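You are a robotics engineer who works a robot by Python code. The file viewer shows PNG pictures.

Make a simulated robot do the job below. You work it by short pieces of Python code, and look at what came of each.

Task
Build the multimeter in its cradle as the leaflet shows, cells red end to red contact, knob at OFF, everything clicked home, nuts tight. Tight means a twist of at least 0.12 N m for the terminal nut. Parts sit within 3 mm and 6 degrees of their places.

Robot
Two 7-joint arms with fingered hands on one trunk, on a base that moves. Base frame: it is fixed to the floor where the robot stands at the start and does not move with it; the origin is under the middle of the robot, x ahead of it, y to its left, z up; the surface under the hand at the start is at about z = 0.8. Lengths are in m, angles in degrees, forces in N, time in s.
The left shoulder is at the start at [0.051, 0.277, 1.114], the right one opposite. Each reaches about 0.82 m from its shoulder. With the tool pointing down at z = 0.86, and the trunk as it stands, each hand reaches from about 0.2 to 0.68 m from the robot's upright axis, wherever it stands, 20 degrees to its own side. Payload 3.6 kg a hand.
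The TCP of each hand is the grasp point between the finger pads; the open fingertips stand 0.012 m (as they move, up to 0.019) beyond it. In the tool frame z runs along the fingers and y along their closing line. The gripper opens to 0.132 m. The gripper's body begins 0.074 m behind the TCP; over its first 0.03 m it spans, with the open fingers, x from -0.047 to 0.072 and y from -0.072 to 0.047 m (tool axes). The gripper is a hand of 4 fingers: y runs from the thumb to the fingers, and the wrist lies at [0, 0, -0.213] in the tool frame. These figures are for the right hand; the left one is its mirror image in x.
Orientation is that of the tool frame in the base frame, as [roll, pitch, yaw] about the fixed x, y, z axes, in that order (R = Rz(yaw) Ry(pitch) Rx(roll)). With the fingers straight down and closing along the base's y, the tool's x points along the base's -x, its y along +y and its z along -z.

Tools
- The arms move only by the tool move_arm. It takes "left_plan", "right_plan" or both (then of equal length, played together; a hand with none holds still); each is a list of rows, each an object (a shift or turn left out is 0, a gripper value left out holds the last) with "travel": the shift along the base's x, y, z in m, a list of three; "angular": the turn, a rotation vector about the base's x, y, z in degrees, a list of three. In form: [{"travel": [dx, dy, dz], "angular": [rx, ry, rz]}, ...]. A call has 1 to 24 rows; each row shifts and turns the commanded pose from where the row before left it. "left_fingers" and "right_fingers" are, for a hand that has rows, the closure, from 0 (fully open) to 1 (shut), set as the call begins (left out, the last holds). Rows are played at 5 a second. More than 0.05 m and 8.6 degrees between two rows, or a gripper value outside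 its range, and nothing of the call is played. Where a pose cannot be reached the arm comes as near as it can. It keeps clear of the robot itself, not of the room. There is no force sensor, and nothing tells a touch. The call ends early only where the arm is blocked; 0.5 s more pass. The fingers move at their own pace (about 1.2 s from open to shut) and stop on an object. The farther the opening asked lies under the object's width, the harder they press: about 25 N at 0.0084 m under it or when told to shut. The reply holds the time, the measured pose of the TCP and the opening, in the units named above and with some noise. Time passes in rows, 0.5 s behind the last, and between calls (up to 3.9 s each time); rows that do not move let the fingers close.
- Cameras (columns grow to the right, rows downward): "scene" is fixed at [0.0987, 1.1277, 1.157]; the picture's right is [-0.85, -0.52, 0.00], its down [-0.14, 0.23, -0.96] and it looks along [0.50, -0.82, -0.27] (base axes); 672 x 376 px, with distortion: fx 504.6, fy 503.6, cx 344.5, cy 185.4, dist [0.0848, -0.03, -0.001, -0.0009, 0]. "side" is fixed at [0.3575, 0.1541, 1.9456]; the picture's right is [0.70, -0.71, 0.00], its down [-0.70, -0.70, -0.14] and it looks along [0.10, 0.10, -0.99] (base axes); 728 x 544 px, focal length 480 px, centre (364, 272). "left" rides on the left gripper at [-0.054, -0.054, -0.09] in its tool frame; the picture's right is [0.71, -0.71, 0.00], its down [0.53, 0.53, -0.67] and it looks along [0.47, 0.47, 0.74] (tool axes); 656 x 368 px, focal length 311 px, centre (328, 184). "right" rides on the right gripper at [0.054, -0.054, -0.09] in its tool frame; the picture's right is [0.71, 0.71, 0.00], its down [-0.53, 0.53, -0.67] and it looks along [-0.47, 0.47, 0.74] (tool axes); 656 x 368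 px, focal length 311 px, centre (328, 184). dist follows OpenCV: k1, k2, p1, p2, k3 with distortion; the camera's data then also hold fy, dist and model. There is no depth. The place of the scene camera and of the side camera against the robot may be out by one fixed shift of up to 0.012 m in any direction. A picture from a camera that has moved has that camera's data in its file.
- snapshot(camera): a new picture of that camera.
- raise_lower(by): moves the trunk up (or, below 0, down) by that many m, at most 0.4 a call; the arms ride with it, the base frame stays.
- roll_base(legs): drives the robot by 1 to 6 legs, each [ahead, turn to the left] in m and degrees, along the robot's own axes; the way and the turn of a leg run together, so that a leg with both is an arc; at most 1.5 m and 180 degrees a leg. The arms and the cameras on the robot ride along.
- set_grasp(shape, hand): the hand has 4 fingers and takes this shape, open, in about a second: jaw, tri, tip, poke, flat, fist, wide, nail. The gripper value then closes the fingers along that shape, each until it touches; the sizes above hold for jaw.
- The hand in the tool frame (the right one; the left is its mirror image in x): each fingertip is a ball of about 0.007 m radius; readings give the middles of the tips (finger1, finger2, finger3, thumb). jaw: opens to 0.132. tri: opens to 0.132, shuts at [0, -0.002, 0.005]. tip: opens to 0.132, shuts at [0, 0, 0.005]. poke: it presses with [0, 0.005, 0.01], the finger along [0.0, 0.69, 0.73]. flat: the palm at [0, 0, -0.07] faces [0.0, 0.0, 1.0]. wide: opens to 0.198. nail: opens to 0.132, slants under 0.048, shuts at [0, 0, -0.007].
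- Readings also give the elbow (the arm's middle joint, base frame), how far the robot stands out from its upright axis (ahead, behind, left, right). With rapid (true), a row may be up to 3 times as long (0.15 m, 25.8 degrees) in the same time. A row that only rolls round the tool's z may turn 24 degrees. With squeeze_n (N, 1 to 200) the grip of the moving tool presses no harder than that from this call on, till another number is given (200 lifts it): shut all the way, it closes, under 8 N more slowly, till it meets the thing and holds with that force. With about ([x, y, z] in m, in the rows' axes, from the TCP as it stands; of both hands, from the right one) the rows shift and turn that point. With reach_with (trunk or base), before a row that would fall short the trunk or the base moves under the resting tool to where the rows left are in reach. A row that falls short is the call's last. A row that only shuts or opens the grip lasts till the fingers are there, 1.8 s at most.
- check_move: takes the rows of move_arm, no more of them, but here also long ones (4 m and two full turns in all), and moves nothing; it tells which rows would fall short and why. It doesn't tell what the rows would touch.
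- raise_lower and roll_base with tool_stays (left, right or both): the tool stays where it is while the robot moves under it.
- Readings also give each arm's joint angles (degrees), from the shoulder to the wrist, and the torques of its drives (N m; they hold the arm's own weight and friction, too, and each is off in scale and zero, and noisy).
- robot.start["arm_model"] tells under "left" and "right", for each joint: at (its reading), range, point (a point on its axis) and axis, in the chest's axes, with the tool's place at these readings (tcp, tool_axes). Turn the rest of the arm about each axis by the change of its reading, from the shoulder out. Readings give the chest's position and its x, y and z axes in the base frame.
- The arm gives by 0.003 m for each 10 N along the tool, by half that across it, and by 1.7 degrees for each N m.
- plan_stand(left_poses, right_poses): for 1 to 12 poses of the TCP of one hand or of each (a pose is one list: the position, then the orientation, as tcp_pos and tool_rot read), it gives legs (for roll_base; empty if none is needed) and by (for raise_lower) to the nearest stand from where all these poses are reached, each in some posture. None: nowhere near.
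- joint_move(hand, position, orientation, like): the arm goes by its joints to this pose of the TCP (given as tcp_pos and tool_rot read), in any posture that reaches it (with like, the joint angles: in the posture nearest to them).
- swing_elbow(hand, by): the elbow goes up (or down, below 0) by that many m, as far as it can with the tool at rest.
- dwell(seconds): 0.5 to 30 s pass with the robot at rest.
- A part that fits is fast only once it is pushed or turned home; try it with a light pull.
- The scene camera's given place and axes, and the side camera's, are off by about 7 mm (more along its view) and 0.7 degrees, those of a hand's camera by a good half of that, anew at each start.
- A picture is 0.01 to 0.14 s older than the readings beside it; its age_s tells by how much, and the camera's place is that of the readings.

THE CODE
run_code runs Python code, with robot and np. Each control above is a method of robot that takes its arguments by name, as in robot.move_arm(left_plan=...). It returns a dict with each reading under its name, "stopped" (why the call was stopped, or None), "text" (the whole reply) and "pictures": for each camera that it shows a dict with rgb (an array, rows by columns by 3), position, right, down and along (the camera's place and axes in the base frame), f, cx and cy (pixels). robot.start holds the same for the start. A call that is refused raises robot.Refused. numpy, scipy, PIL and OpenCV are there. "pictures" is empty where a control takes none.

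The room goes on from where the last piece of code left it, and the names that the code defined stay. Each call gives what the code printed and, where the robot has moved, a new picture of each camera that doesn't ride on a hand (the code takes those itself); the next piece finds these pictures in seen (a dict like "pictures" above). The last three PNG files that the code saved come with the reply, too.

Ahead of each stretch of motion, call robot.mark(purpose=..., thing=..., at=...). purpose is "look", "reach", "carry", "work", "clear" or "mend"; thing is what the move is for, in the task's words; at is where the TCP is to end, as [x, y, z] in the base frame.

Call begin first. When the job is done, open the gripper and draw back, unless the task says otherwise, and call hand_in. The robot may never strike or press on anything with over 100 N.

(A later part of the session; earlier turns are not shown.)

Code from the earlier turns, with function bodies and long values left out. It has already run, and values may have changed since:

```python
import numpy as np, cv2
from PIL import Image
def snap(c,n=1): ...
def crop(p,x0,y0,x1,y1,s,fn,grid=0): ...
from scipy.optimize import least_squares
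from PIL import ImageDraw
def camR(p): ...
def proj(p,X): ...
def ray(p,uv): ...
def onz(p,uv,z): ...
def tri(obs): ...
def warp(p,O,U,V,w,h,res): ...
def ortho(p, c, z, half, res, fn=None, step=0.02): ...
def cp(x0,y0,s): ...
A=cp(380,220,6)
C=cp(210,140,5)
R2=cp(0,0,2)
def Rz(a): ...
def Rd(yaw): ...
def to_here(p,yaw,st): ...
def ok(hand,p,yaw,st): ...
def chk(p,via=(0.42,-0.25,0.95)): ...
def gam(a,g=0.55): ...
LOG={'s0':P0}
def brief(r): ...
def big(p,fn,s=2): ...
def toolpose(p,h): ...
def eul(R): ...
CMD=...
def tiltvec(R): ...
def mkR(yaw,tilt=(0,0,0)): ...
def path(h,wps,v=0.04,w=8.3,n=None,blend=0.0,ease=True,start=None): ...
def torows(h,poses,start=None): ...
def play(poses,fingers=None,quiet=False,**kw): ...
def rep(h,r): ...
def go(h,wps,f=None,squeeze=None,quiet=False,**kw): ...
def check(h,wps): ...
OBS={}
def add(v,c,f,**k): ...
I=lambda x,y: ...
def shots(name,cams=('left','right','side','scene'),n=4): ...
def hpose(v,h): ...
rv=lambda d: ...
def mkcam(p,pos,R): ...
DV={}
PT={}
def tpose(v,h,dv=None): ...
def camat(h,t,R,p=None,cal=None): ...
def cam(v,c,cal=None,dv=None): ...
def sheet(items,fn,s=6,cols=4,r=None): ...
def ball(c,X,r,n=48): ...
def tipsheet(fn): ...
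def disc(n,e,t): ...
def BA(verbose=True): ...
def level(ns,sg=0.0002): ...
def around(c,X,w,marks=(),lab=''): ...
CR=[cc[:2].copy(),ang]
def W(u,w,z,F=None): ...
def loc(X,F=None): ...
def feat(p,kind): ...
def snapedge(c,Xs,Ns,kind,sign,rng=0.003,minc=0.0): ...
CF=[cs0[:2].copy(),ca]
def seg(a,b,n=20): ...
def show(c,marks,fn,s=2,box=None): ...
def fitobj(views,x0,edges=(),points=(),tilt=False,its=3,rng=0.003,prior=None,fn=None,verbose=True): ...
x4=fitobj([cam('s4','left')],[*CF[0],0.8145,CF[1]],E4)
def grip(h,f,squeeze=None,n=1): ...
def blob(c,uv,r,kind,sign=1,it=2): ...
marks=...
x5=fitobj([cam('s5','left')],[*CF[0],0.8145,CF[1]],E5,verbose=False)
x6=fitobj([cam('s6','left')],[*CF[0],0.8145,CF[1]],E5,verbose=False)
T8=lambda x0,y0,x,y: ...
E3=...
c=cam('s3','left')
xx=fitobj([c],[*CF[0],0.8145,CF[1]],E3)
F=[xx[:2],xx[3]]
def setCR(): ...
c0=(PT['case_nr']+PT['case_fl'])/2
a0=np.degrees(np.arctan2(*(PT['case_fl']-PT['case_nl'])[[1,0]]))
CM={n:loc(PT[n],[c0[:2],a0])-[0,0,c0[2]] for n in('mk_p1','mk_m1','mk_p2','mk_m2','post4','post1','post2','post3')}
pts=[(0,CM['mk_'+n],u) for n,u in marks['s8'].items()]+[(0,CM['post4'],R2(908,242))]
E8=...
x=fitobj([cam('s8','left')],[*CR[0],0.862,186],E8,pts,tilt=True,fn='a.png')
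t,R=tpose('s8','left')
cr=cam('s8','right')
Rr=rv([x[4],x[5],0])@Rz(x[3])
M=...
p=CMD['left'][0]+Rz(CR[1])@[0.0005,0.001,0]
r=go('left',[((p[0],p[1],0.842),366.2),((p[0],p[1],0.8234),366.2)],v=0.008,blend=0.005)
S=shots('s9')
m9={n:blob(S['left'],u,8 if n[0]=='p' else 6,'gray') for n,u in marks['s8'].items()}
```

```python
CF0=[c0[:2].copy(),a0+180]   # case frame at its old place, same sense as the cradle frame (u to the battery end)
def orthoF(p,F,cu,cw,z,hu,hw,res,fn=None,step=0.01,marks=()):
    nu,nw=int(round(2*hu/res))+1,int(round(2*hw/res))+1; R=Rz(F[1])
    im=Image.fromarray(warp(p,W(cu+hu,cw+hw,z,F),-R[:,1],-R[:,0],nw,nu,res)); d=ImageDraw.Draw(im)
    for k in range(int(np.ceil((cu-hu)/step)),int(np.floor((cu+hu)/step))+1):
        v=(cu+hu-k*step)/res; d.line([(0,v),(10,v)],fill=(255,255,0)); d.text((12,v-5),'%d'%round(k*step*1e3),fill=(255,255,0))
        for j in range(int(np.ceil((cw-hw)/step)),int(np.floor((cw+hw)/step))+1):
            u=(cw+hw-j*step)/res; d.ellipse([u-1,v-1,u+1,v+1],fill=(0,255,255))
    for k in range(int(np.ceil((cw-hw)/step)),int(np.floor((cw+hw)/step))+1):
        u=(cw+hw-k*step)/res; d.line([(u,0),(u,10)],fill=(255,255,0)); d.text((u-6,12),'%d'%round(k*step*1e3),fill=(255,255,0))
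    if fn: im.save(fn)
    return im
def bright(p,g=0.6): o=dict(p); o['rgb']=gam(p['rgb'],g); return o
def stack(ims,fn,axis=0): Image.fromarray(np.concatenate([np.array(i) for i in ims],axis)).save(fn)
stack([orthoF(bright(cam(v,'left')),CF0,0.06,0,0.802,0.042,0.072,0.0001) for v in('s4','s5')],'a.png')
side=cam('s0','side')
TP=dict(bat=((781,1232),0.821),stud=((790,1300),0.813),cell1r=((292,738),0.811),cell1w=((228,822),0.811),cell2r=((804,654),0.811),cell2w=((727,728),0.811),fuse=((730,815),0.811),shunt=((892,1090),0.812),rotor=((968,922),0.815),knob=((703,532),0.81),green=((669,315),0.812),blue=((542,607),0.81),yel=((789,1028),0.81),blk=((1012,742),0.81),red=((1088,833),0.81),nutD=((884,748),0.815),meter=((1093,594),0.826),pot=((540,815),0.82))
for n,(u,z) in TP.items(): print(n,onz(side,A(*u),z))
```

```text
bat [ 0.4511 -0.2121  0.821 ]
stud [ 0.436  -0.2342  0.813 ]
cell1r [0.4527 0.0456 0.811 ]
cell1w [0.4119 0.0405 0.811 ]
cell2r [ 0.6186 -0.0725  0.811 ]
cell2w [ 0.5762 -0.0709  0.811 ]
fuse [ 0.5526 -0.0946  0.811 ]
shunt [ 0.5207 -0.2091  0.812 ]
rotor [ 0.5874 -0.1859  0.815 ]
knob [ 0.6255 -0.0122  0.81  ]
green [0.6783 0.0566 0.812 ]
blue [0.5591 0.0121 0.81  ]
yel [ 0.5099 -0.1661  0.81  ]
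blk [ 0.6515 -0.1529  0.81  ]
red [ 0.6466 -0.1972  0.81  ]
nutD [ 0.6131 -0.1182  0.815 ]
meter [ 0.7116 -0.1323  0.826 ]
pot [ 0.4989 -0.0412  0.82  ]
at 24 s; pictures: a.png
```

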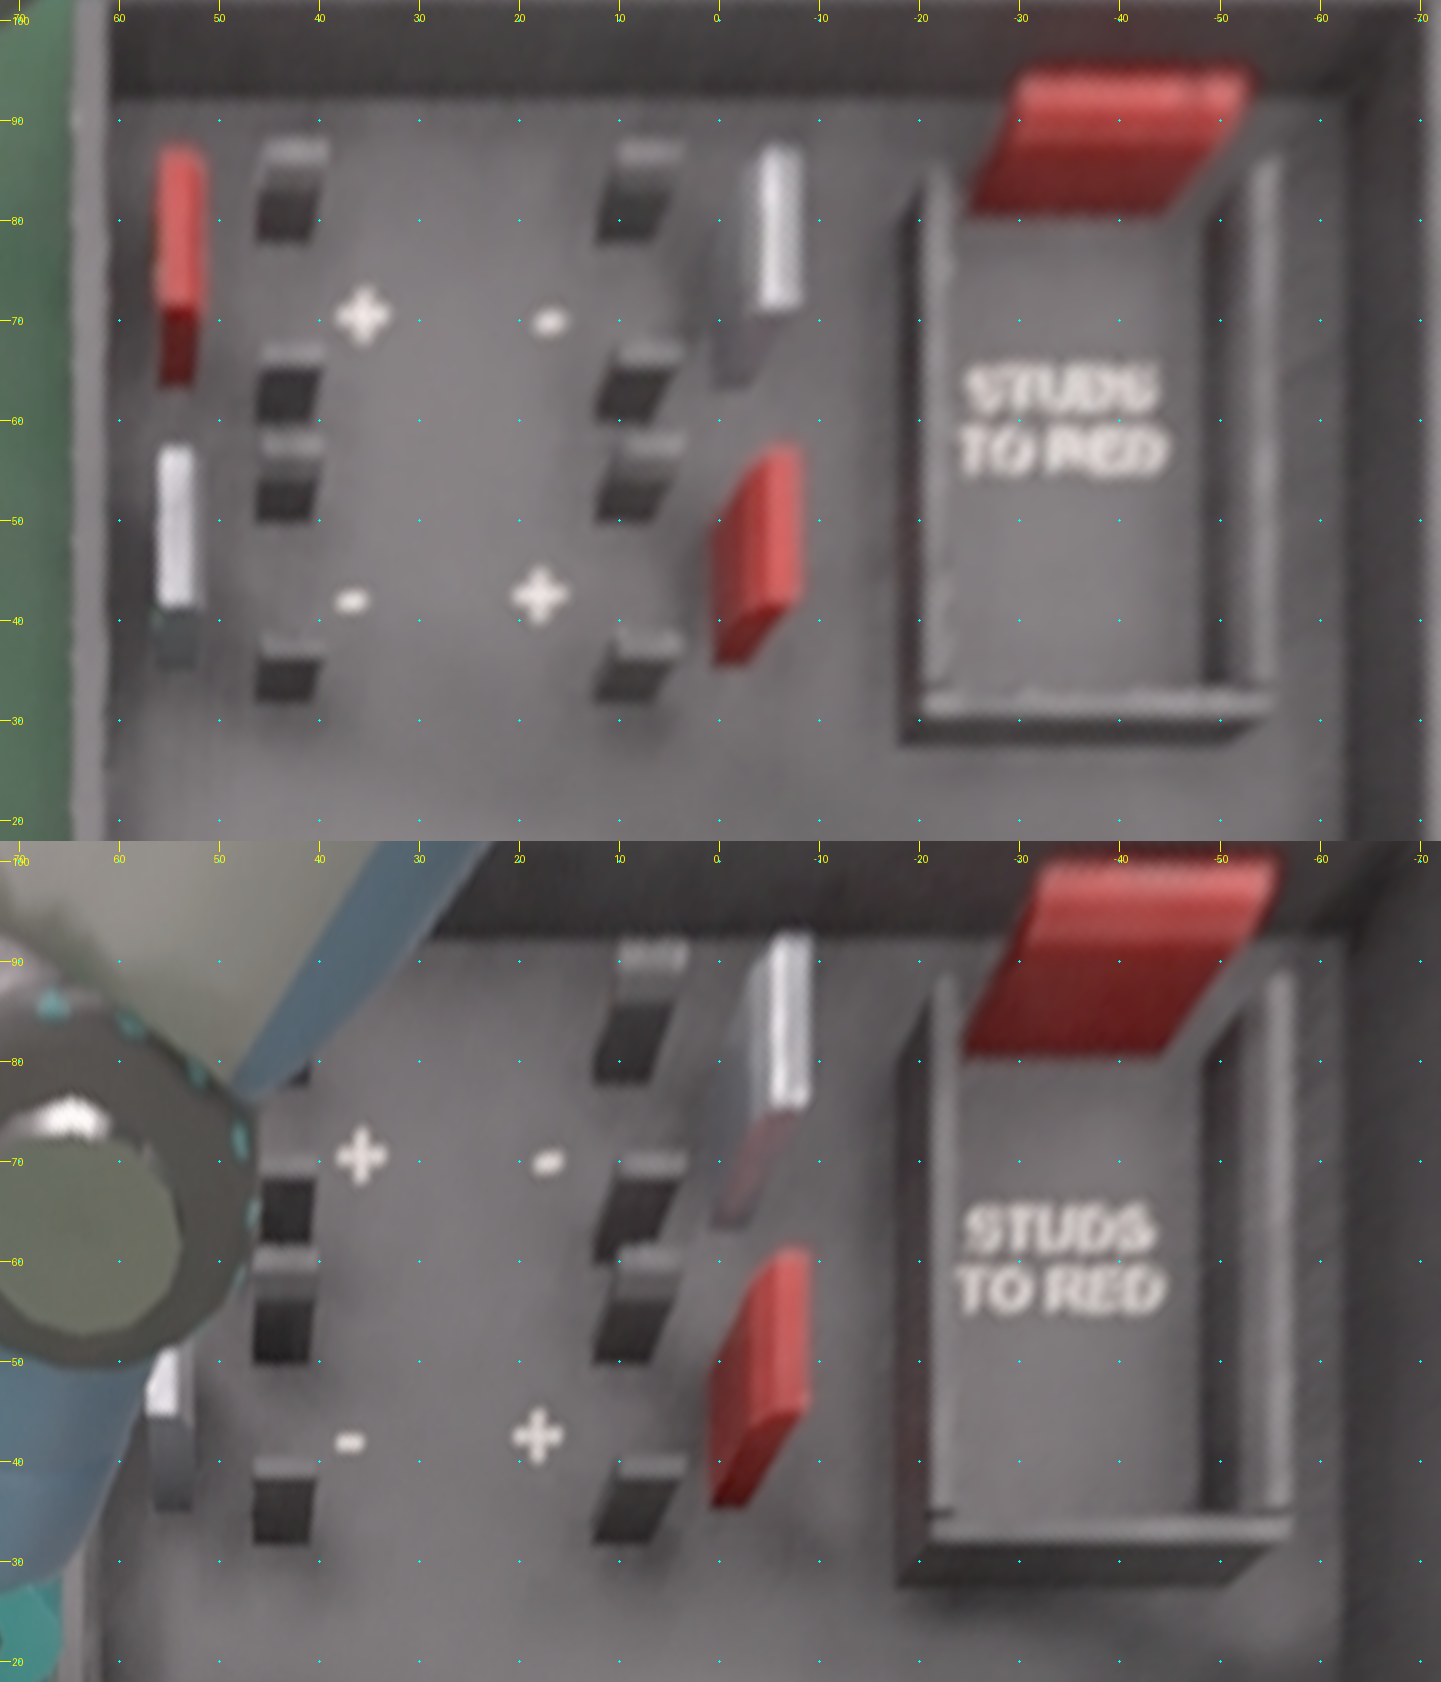

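```python
robot.mark(purpose='clear',thing='case back',at=[0.45,0.50,0.96])
r=grip('left',0.0)
p=CMD['left'][0]
r=go('left',[((p[0],p[1],0.90),366.2)],v=0.025)
S=shots('s10')
big(S['left'],'l.png'); crop(S['right'],240,150,490,320,5,'r.png'); crop(S['scene'],320,140,520,280,7,'a.png')
```

```text
t 25.3 left cmd [0.4621 0.2304 0.8234] 366.2 read-cmd mm [ 0.6 -2.2  3.1] rot [179.9, -0.2, 6.2] open 0.1315 q [70.9, 7.1, -69.5, 82.7, -113.6, 92.6, 165.6]
tips [[-0.0853, 0.0005, 0.0], [-0.0007, 0.0719, 0.0044], [0.084, -0.0009, 0.0007], [-0.0001, -0.071, 0.0056]]
t 26.6 left cmd [0.4621 0.2304 0.9   ] 366.2 read-cmd mm [ 1.6 -0.7  2.3] rot [179.9, -0.1, 6.3] open 0.1312 q [77.1, 8.8, -63.3, 86.5, -107.4, 99.6, 168.1]
at 27 s; pictures: scene, side, l.png, r.png, a.png
```

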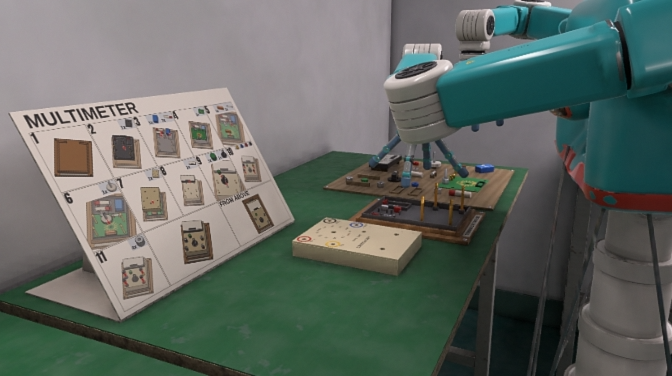

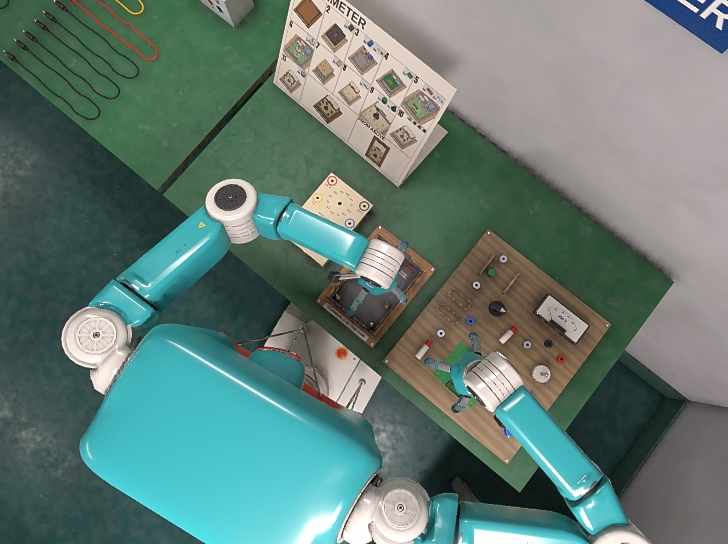

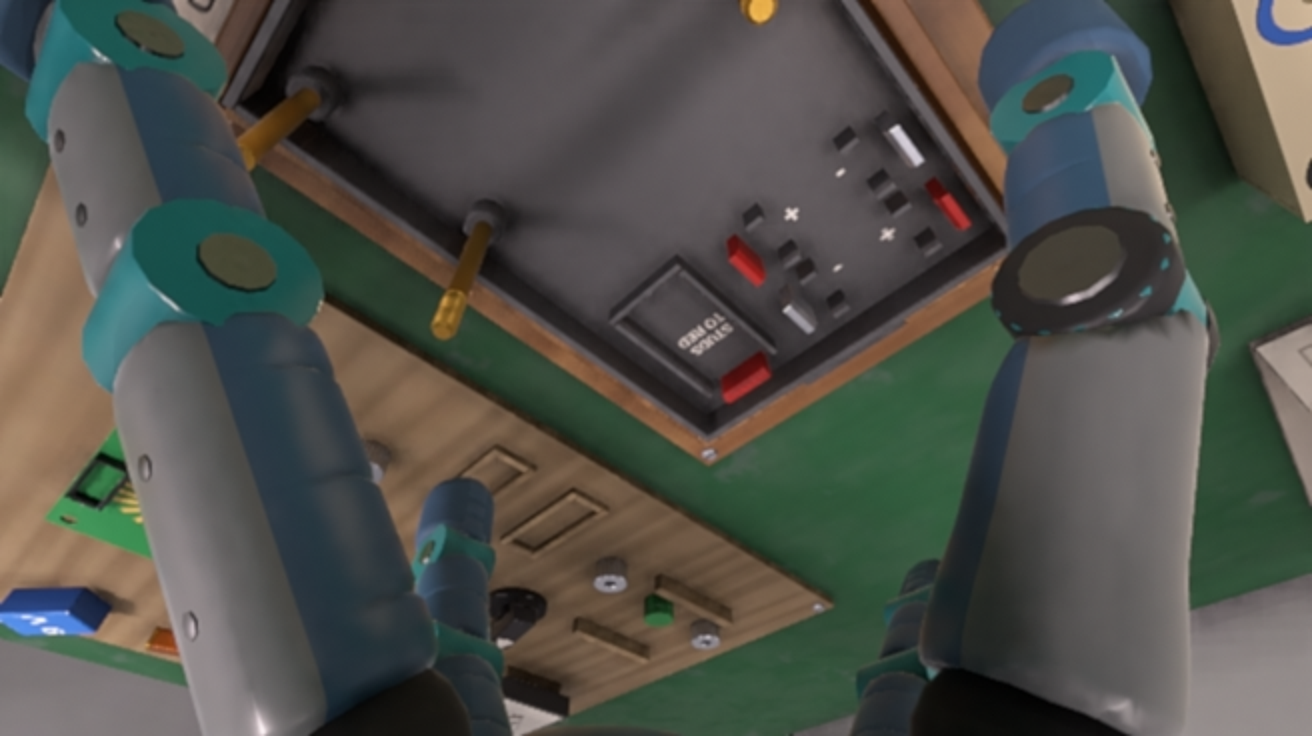

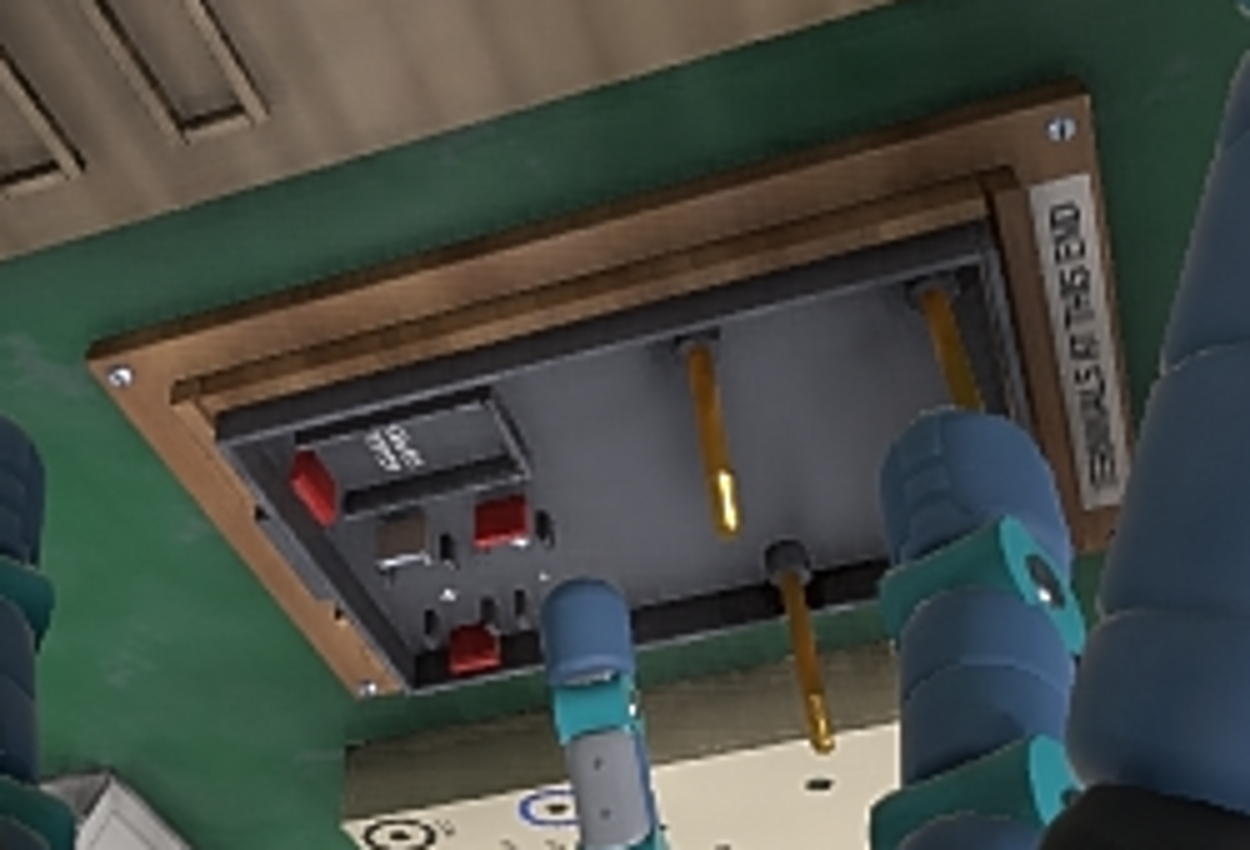

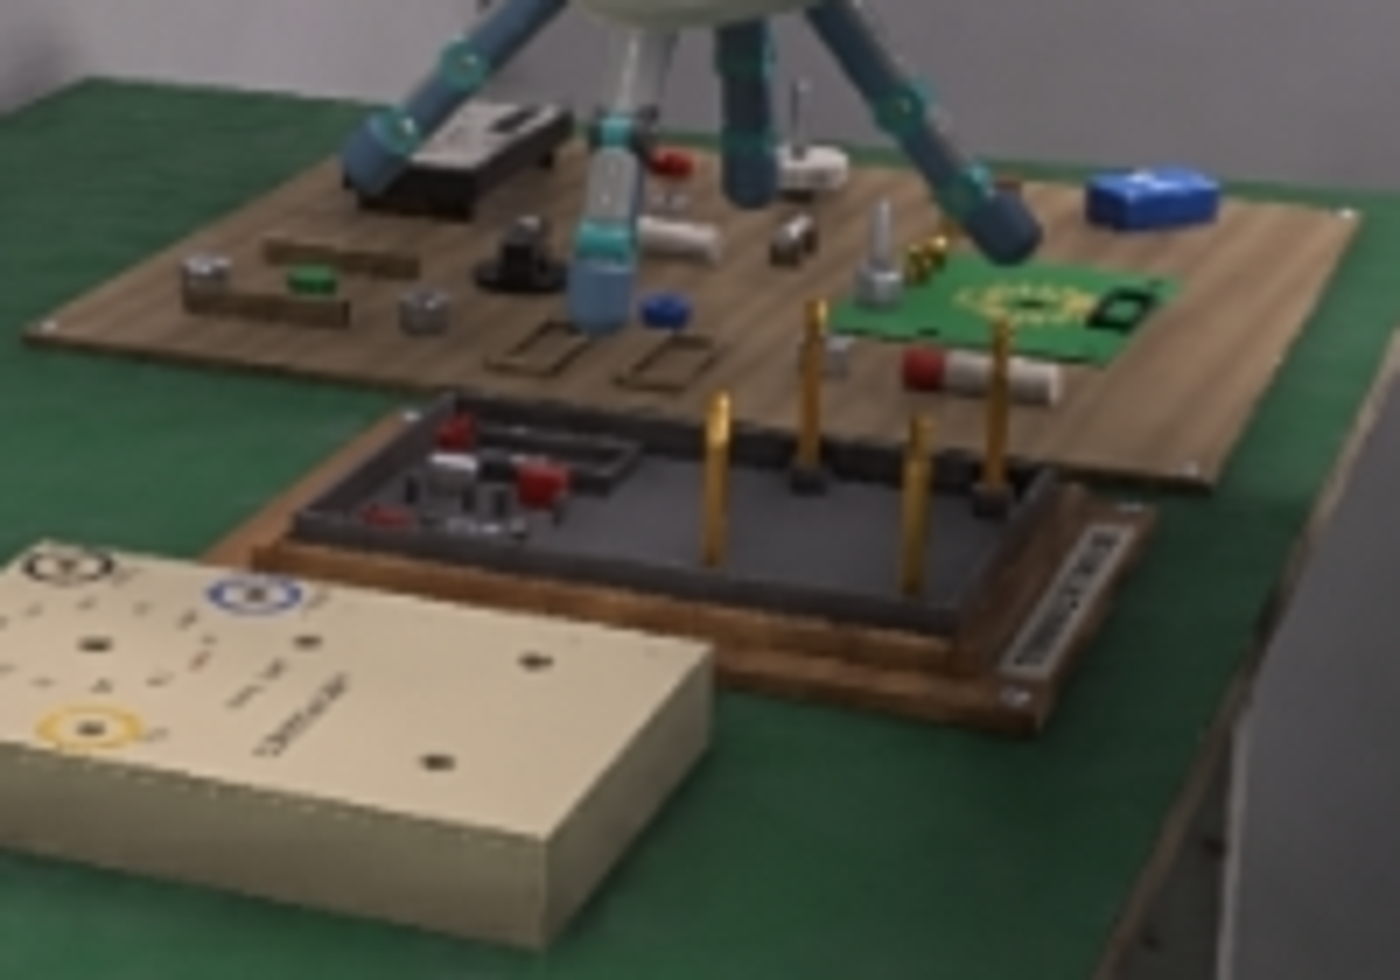

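```python
def fixview(v,h,obs,verbose=True):
    """correct one view's pose from known points {name or xyz: uv}"""
    t0,R0=hpose(v,h); X=np.array([PT[n] if isinstance(n,str) else n for n,_ in obs]); U=np.array([u for _,u in obs])
    f=lambda d:np.r_[((proj(camat(h,t0+d[:3]*1e-3,rv(d[3:])@R0),X)-U)/0.4).ravel(),d/[.7,.7,.6,.07,.07,.07]]
    s=least_squares(f,np.zeros(6),loss='soft_l1',f_scale=2); DV[(v,h)]=s.x
    if verbose: print('view',v,h,np.round(s.x,2),'res',np.round(s.fun[:-6]*.4,1))
add('s10','left',R2,cr_fr=(709,455),tray_fl=(818,607),nutB=(610,582),nutC=(706,640),pcb_nr=(68,519))
fixview('s10','left',list(OBS[('s10','left')].items()))
c=cam('s10','left')
KM={n:CM[n]*[-1,-1,1] for n in CM}
m10={n:blob(c,R2(*u),7 if n[0]=='p' else 5,'gray') for n,u in dict(p1=(792,214),m1=(840,172),p2=(887,234),m2=(837,267)).items()}
pts=[(0,KM['mk_'+n],u) for n,u in m10.items()]+[(0,KM['post4'],R2(760,9)),(0,(-.025,-.05,.0468),R2(444,329))]
x=fitobj([c],[*CR[0],0.82,CR[1]],[(0,(.09,-.065,0),(-.08,-.065,0),(0,-1,0),'warm',1),(0,(.095,-.06,0),(.095,-.03,0),(1,0,0),'warm',1),(0,(.095,.055,0),(.095,.03,0),(1,0,0),'warm',1),(0,(.08,.065,0),(.01,.065,0),(0,1,0),'warm',1)],pts,tilt=True)
print(loc(x[:3]),x[3]-CR[1]); KF=[x[:2].copy(),x[3]]
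print(check('right',[((0.451,-0.212,0.92),236),((0.451,-0.212,0.825),236),((0.451,-0.212,0.90),236),((0.52,0.2,0.90),6),((0.52,0.2,0.83),6)]))
print(check('right',[((0.451,-0.212,0.92),56),((0.451,-0.212,0.825),56),((0.451,-0.212,0.90),56),((0.52,0.2,0.90),186),((0.52,0.2,0.83),186)]))
print(check('right',[((0.451,-0.212,0.92),146),((0.451,-0.212,0.825),146),((0.451,-0.212,0.90),146),((0.52,0.2,0.90),276),((0.52,0.2,0.83),276)]))
print(check('right',[((0.451,-0.212,0.92),236),((0.451,-0.212,0.825),236),((0.451,-0.212,0.90),236),((0.52,0.2,0.90),366),((0.52,0.2,0.83),366)]))
```

```text
view s10 left [ 0.29  0.31 -0.53  0.02 -0.02 -0.  ] res [ 0.3 -0.5 -0.4 -0.3  0.1  0.3 -0.2  0.6  0.2 -0.1]
fit [0.4629 0.2282 0.8214] [6.14 0.05 0.13] sd [0.25 0.11 0.26 0.11 0.16 0.14] res px [0.07, 0.0, -0.07, -0.16, [0.1, -0.2], [0.2, -0.2], [0.0, -0.4], [0.2, -0.4], [0.4, -0.6], [-0.9, 1.9]]
[ 0.0009 -0.0012  0.8214] 0.10240868839566986
right hand would fall short: row 6, 7 (row 6: the arm would meet the other arm; short by 0.026 m and 15.0 degrees; the last pose is in reach with the trunk moved by 0.15 m; with reach_with the robot looks for a place from which the rows are in reach)
right hand would fall short: row 6, 7 (row 6: the arm would meet the other arm; short by 0.026 m and 8.0 degrees; the last pose is in reach with the trunk moved by 0.2 m; with reach_with the robot looks for a place from which the rows are in reach)
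right hand would fall short: row 5, 6 (row 5: the arm would meet the other arm; short by 0.027 m and 8.0 degrees; the last pose is in reach with the trunk moved by 0.15 m; with reach_with the robot looks for a place from which the rows are in reach)
right hand would fall short: row 5, 6 (row 5: joint 7 at its end (1 is at the shoulder); short by 0.027 m and 9.0 degrees; the last pose is in reach with the trunk moved by 0.15 m; with reach_with the robot looks for a place from which the rows are in reach)
at 27 s; pictures: scene, side
```

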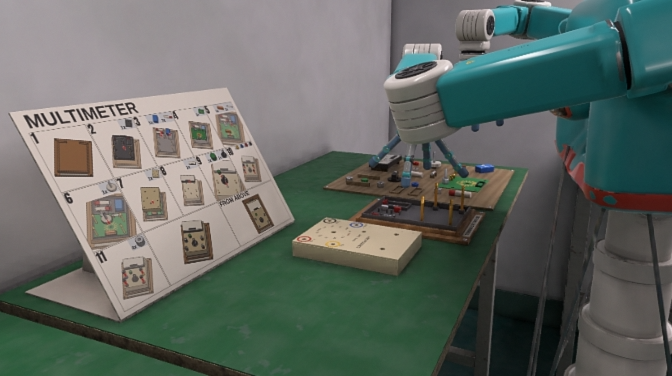

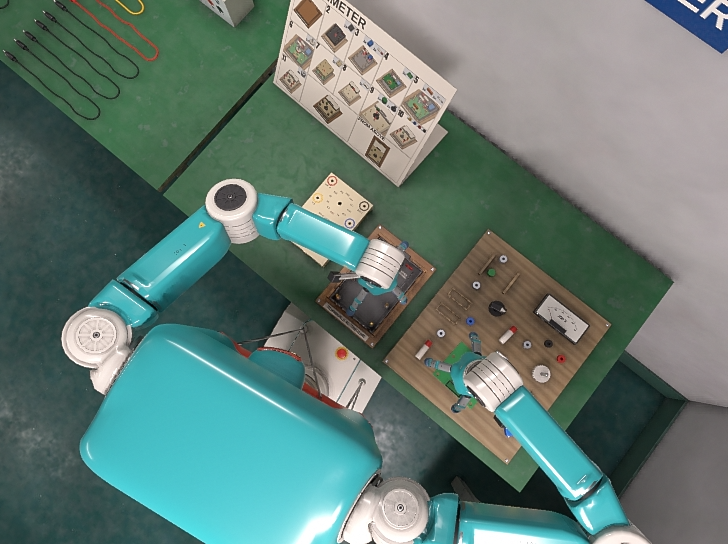

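```python
robot.mark(purpose='reach',thing='9 V battery',at=[0.451,-0.212,0.823])
r=robot.set_grasp(shape='tip',hand='right'); print(r['right_fingertips'])
pl=path('left',[((0.455,0.33,0.95),352),((0.45,0.50,0.96),335)],n=11,blend=0.08); pr=path('right',[((0.46,-0.12,0.95),135)],n=11)
r=play({'left':pl,'right':pr},{'right':0.66}); print(r['right_fingertips'],r['left_fingertips'])
S=shots('s11')
big(S['left'],'l.png'); big(S['right'],'r.png')
```

```text
[[0.0948, -0.0001, -0.0072], [0.0, 0.0716, 0.0055], [-0.0953, 0.0004, -0.0081], [0.0003, -0.0733, 0.005]]
t 30.1 left cmd [0.45 0.5  0.96] 335.0 read-cmd mm [-1.1 -1.7  1.8] rot [179.7, 0.0, -24.9] open 0.1312 q [72.9, 53.9, -58.4, 106.9, -91.8, 97.4, 115.7]
t 30.1 right cmd [ 0.46 -0.12  0.95] 135.0 read-cmd mm [ 0.9 -0.9  1.3] rot [-179.9, 0.0, 135.0] open 0.0441 q [56.3, 107.0, -60.0, 138.9, 97.3, -73.7, 18.7]
[[0.0914, 0.0004, -0.0052], [-0.0001, 0.0288, 0.0051], [-0.0915, -0.0001, -0.0054], [0.0, -0.0289, 0.0055]] [[-0.0949, 0.0, -0.0078], [-0.0007, 0.0719, 0.0044], [0.0948, 0.0, -0.0082], [0.0, -0.0722, 0.0047]]
at 30 s; pictures: scene, side, l.png, r.png
```

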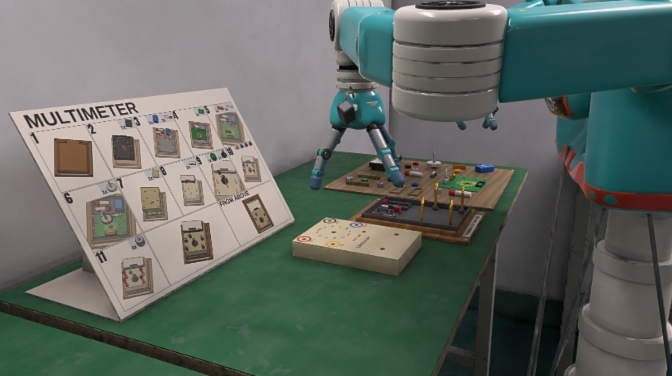

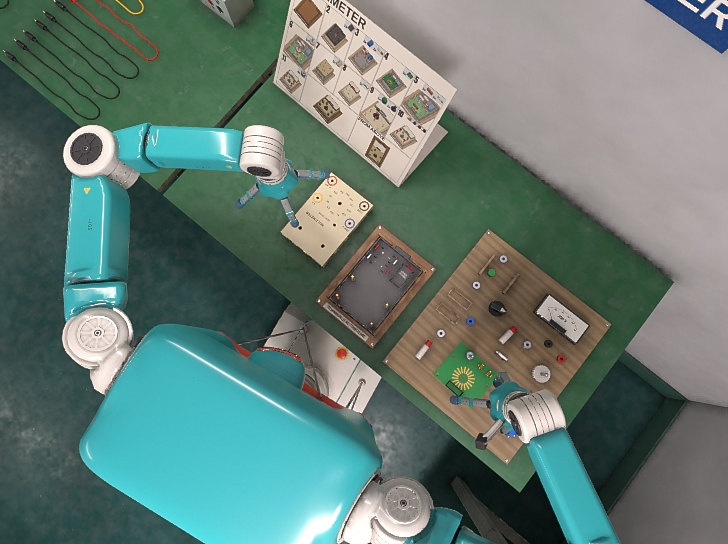

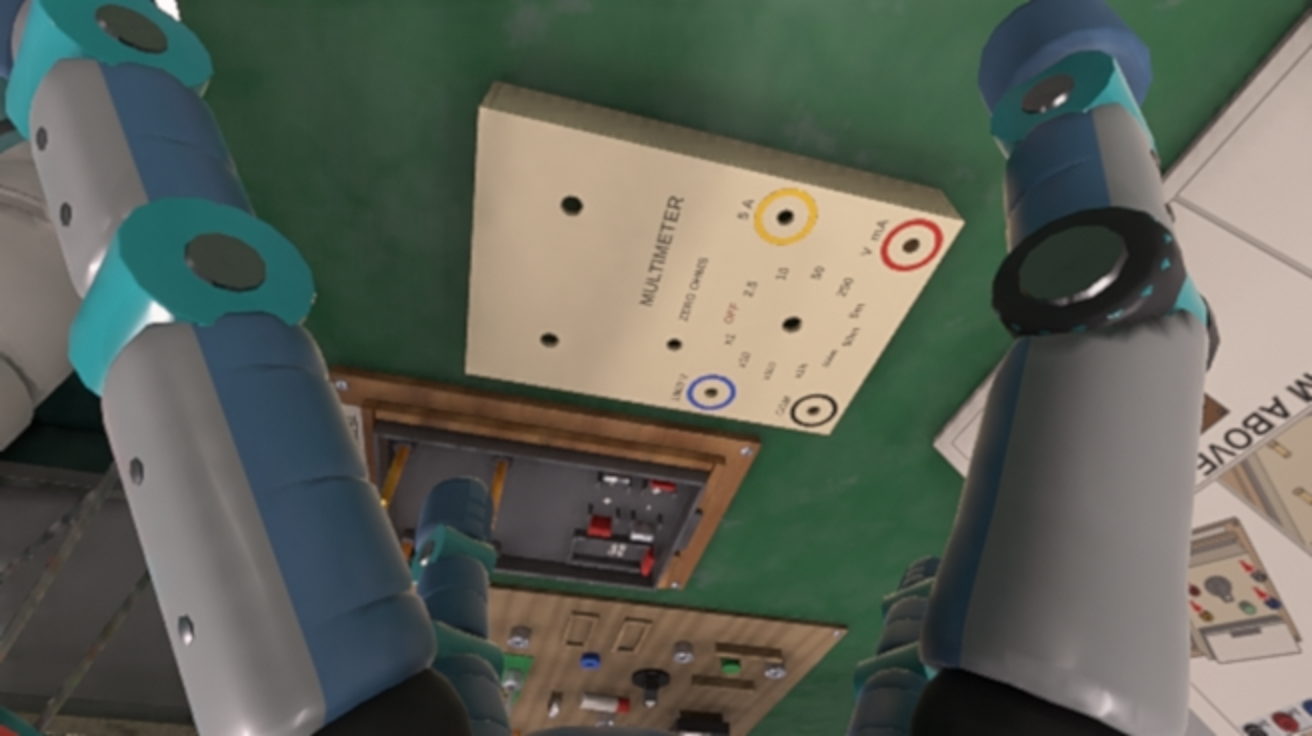

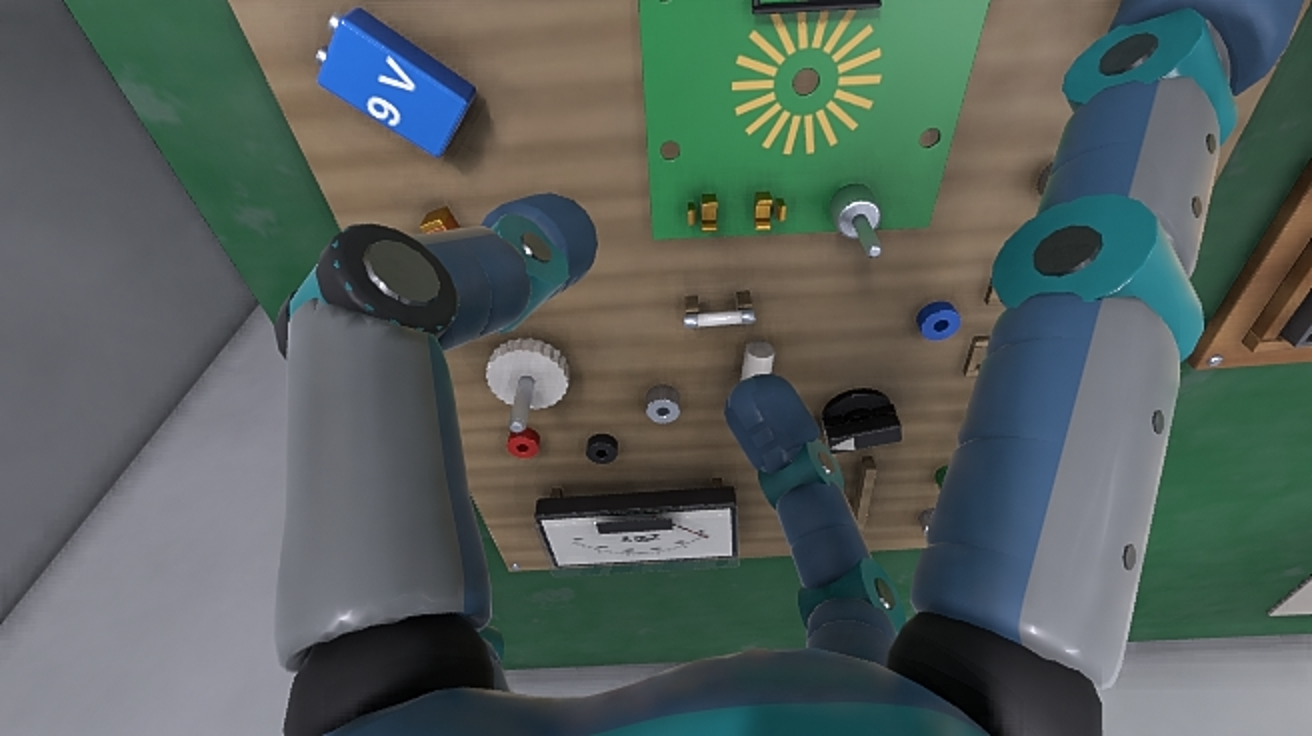

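```python
add('s11','right',R2,pcb_c=(806,82),pcb_fl=(930,137),pcb_fr=(670,150),cr_fr=(1216,360),tray_fr=(515,566),nutD=(662,411),colB=(939,324),colK=(602,452),colR=(523,447),pot_tip=(875,252),rot_tip=(517,427))
add('s0','side',A,nutD=(884,748),colB=(542,607),colK=(1012,742),colR=(1088,833),rot_tip=(998,929))
add('s4','right',R2,colB=(452,245),pot_tip=(513,127)); add('s0','right',R2,colB=(555,339),pot_tip=(542,277))
add('s0','scene',C,rot_tip=(1123,58),pot_tip=(1181,144))
c=LOG['s11']['left']
for n,u in dict(mh_l=(571,205),mh_r=(549,340),pot=(674,344),rot=(792,324),yel=(786,217),red=(911,246),blue=(711,392),blk=(814,410)).items(): add('s11','left',I,**{n:blob(c,R2(*u),7 if n[:2] in('mh','ro') else 6,'gray',-1)})
add('s11','left',R2,cr_nl=(341,385),cr_fl=(746,451),cr_fr=(675,585),tray_fl=(837,632),nutA=(519,638),nutB=(683,654),nutC=(775,672),colB=(590,661),cov_nl=(480,106),cov_fl=(965,221),cov_fr=(830,434))
BA(); setCR()
for n in ['nutA','nutB','nutC','nutD','colB','colK','colR','pot_tip','rot_tip','pcb_c','tray_nl','cr_nl','rot']: print(n,PT[n])
c=cam('s11','right')
for z in (0.820,0.822):
    q_=onz(c,[R2(355,7),R2(470,103),R2(441,157),R2(317,83)],z); print(z,q_.mean(0),[round(np.linalg.norm(q_[i]-q_[i-1])*1e3,1) for i in range(4)],np.degrees(np.arctan2(*(q_[3]-q_[2])[[1,0]])))
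crop(c,140,0,260,90,10,'a.png',10); crop(c,230,130,470,300,6,'b.png',10)
```

```text
cost 107.0 dof 373
left [-3.66 -0.07  3.15  0.07  0.26  0.15] +- [0.22 0.23 0.36 0.07 0.06 0.06]
right [ 1.1  -5.59 -3.11 -0.13  0.2  -0.24] +- [0.26 0.23 0.41 0.06 0.06 0.05]
side [-4.67  3.89  0.83 -0.26  0.27  0.61] +- [5.44 4.1  1.52 0.19 0.28 0.06]
scene [-12.85  12.5   -3.25   0.32  -0.19  -0.73] +- [1.21 0.99 1.06 0.06 0.07 0.07]
('s0', 'right') [-0.13  0.09  0.27  0.01 -0.01 -0.05] {'nutB': (-0.0, 1.0)}
('s0', 'left') [ 0.19 -0.08  0.26  0.08 -0.01 -0.03] {}
('s2', 'right') [ 0.26  0.3  -0.03 -0.    0.   -0.01] {'cov_fr': (-0.4, 1.1), 'leaf_bl': (0.4, -1.3)}
('s3', 'right') [ 0.12 -0.37  0.07 -0.01 -0.   -0.03] {}
('s4', 'right') [ 0.01 -0.12 -0.28 -0.03 -0.01  0.03] {}
('s2', 'left') [ 0.32 -0.69  0.22 -0.03 -0.01 -0.  ] {}
('s3', 'left') [-0.4  -0.79 -0.47 -0.03  0.03 -0.02] {}
('s4', 'left') [ 0.14 -0.38  0.91 -0.01 -0.03 -0.01] {}
('s0', 'side')  {'case_nl': (-1.4, -0.2)}
('s0', 'scene')  {'cr_fr': (-0.9, 0.4)}
('s8', 'left') [ 0.07  0.36  0.03 -0.01  0.01  0.04] {}
('s8', 'right') [-0.89  0.01  0.02  0.01  0.02  0.02] {}
('s5', 'left') [ 0.19 -0.02 -0.46  0.01 -0.    0.01] {}
('s6', 'left') [-0.52  0.67  0.02 -0.    0.02  0.03] {}
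('s10', 'left') [-0.03 -0.04 -0.35  0.02 -0.   -0.01] {}
('s11', 'right') [ 0.1   0.23 -0.17 -0.   -0.01  0.01] {}
('s11', 'left') [ 0.42  0.76  0.12 -0.01 -0.01  0.05] {}
fing  {3: (1.0, 0.2), 4: (-0.9, 0.3), 11: (1.0, -0.3), 16: (0.4, -0.9)}
own  {0: (-0.9, -0.7), 1: (-1.3, 0.9), 4: (0.7, -0.9), 5: (1.4, 1.4), 9: (-2.6, -0.9), 10: (-0.9, 0.1), 11: (1.0, -0.1)}
cradle [array([0.4617, 0.2289]), np.float64(6.049177407979327)]
nutA [0.4889 0.0421 0.8139]
nutB [0.6303 0.0604 0.8149]
nutC [0.7209 0.0593 0.8156]
nutD [ 0.6132 -0.1189  0.8156]
colB [0.559  0.0118 0.8109]
colK [ 0.6512 -0.1528  0.8112]
colR [ 0.6462 -0.1969  0.8119]
pot_tip [ 0.4993 -0.042   0.845 ]
rot_tip [ 0.5858 -0.1848  0.8526]
pcb_c [ 0.4521 -0.0682  0.806 ]
tray_nl [0.3533 0.0847 0.8049]
cr_nl [0.3391 0.2975 0.8076]
rot [0.5368 0.4292 0.8268]
0.82 [ 0.4511 -0.2117  0.82  ] [np.float64(30.7), np.float64(42.6), np.float64(24.3), np.float64(44.7)] -125.38118575535356
0.822 [ 0.4505 -0.2109  0.822 ] [np.float64(30.4), np.float64(42.2), np.float64(24.0), np.float64(44.3)] -125.38118575535351
at 30 s; pictures: a.png, b.png
```

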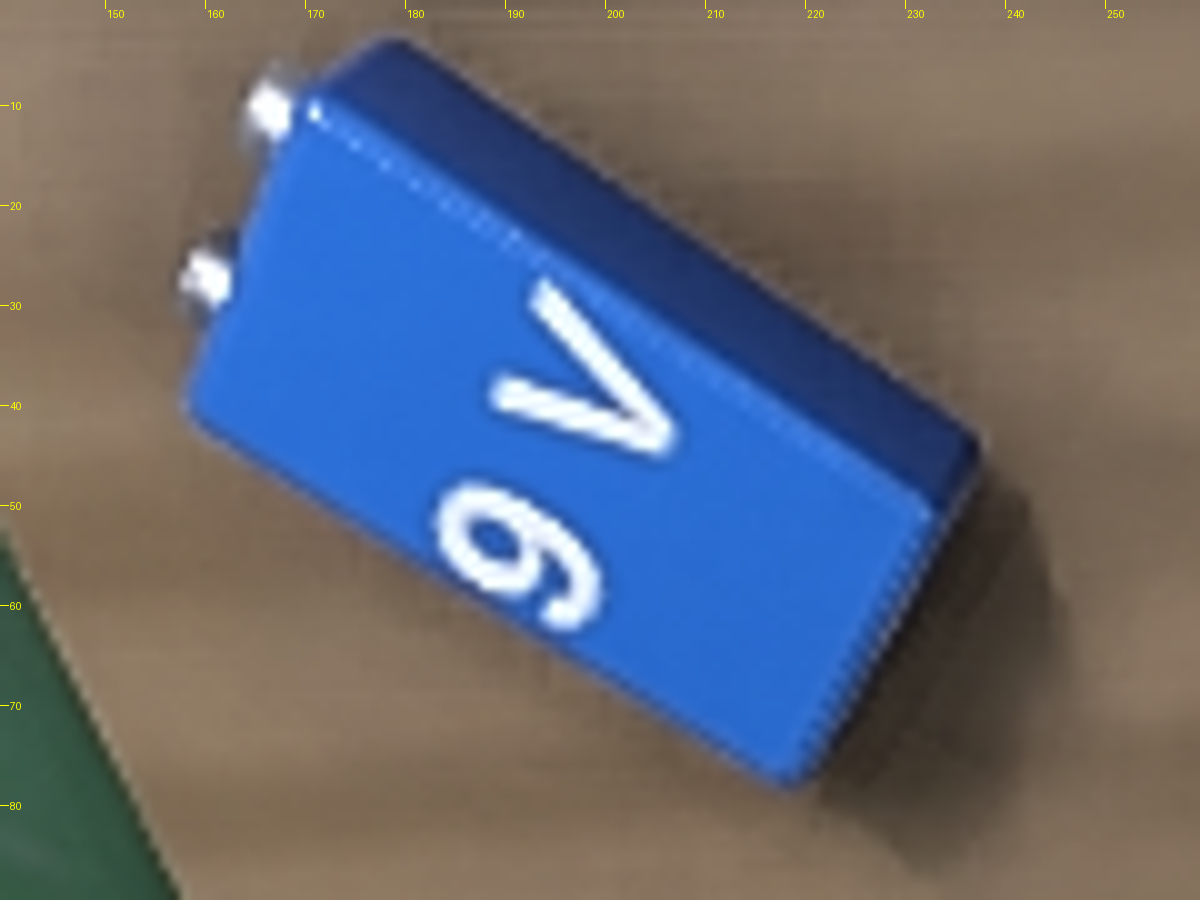

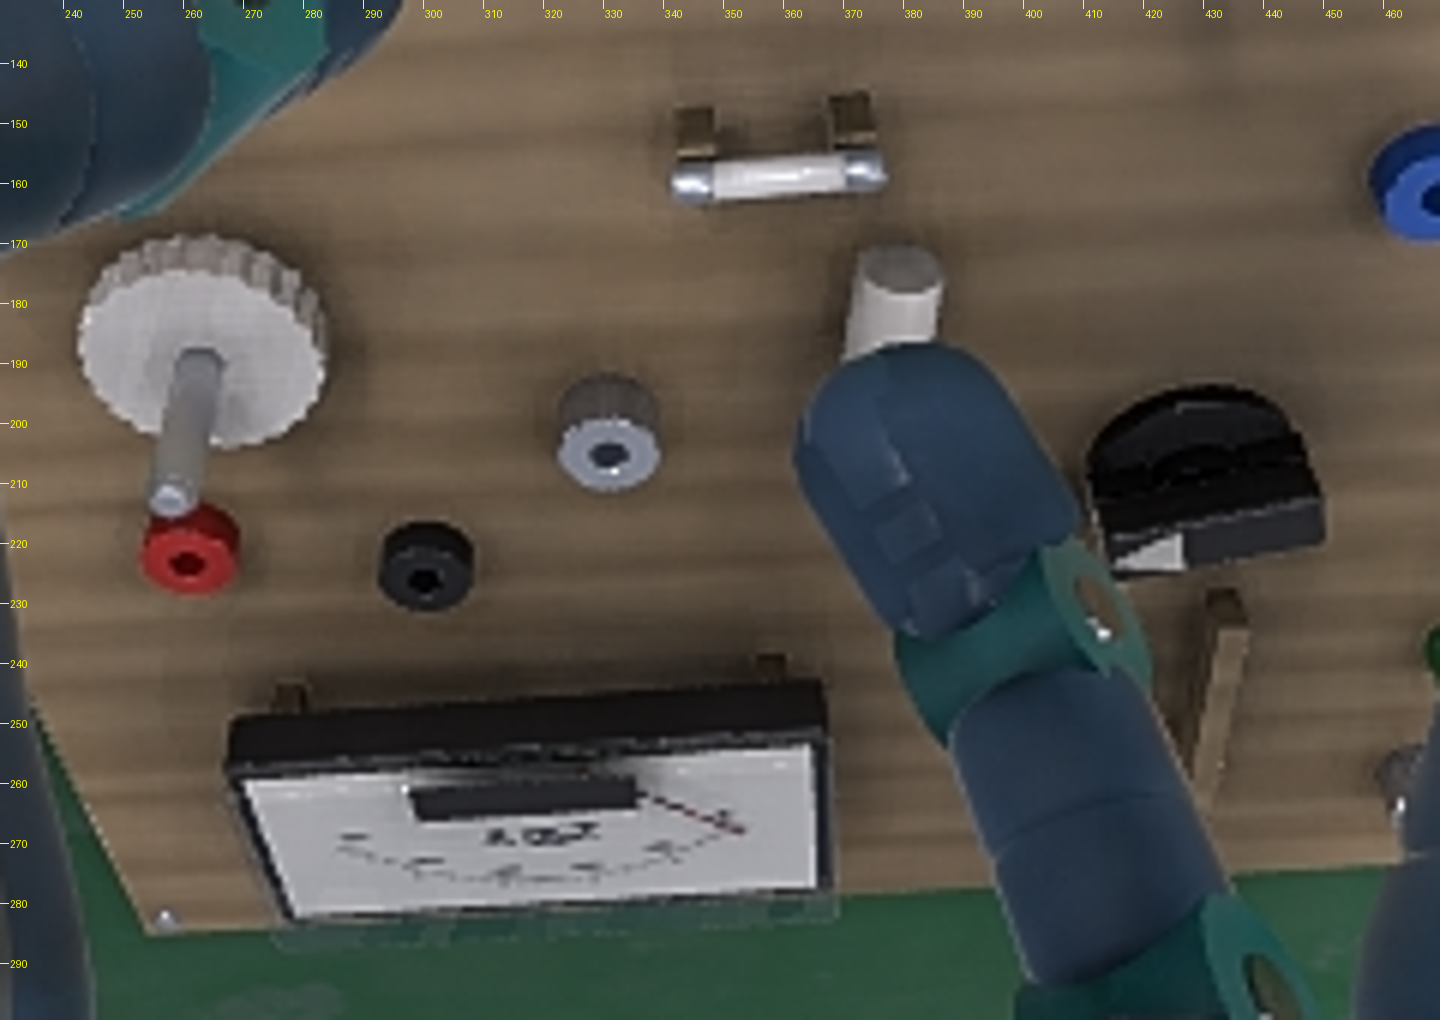

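```python
k=cp(140,0,10)
for z in (0.819,0.820,0.821):
    q_=onz(c,[k(305,92),k(940,515),k(790,800),k(178,410)],z); print(z,q_.mean(0),[round(np.linalg.norm(q_[i]-q_[i-1])*1e3,1) for i in range(4)],np.degrees(np.arctan2(*(q_[3]-q_[2])[[1,0]])),np.degrees(np.arctan2(*(q_[0]-q_[1])[[1,0]])),q_[:2])
print(onz(c,[k(395,32),k(985,440)],0.804))
r=go('right',[((0.4515,-0.2135,0.88),60),((0.4515,-0.2135,0.855),55.0)],blend=0.03,f=0.70)
S=shots('s12',('right','scene','side'))
big(S['right'],'r.png')
```

```text
0.819 [ 0.4524 -0.2142  0.819 ] [np.float64(24.7), np.float64(44.3), np.float64(25.7), np.float64(45.0)] -127.66109206843574 -126.43711093601826 [[ 0.4291 -0.2244  0.819 ]
 [ 0.4555 -0.1888  0.819 ]]
0.82 [ 0.452  -0.2138  0.82  ] [np.float64(24.6), np.float64(44.1), np.float64(25.6), np.float64(44.8)] -127.66109206843568 -126.43711093601826 [[ 0.4289 -0.224   0.82  ]
 [ 0.4551 -0.1885  0.82  ]]
0.821 [ 0.4517 -0.2134  0.821 ] [np.float64(24.5), np.float64(43.9), np.float64(25.5), np.float64(44.6)] -127.6610920684357 -126.43711093601831 [[ 0.4287 -0.2235  0.821 ]
 [ 0.4548 -0.1882  0.821 ]]
[[ 0.4288 -0.2239  0.804 ]
 [ 0.4552 -0.1888  0.804 ]]
t 33.0 right cmd [ 0.4515 -0.2135  0.855 ] 55.0 read-cmd mm [-0.5 -1.2 -0.4] rot [-179.8, 0.2, 55.0] open 0.04 q [39.5, 113.0, -71.9, 131.3, 86.2, -51.5, 83.6]
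at 33 s; pictures: scene, side, r.png
```

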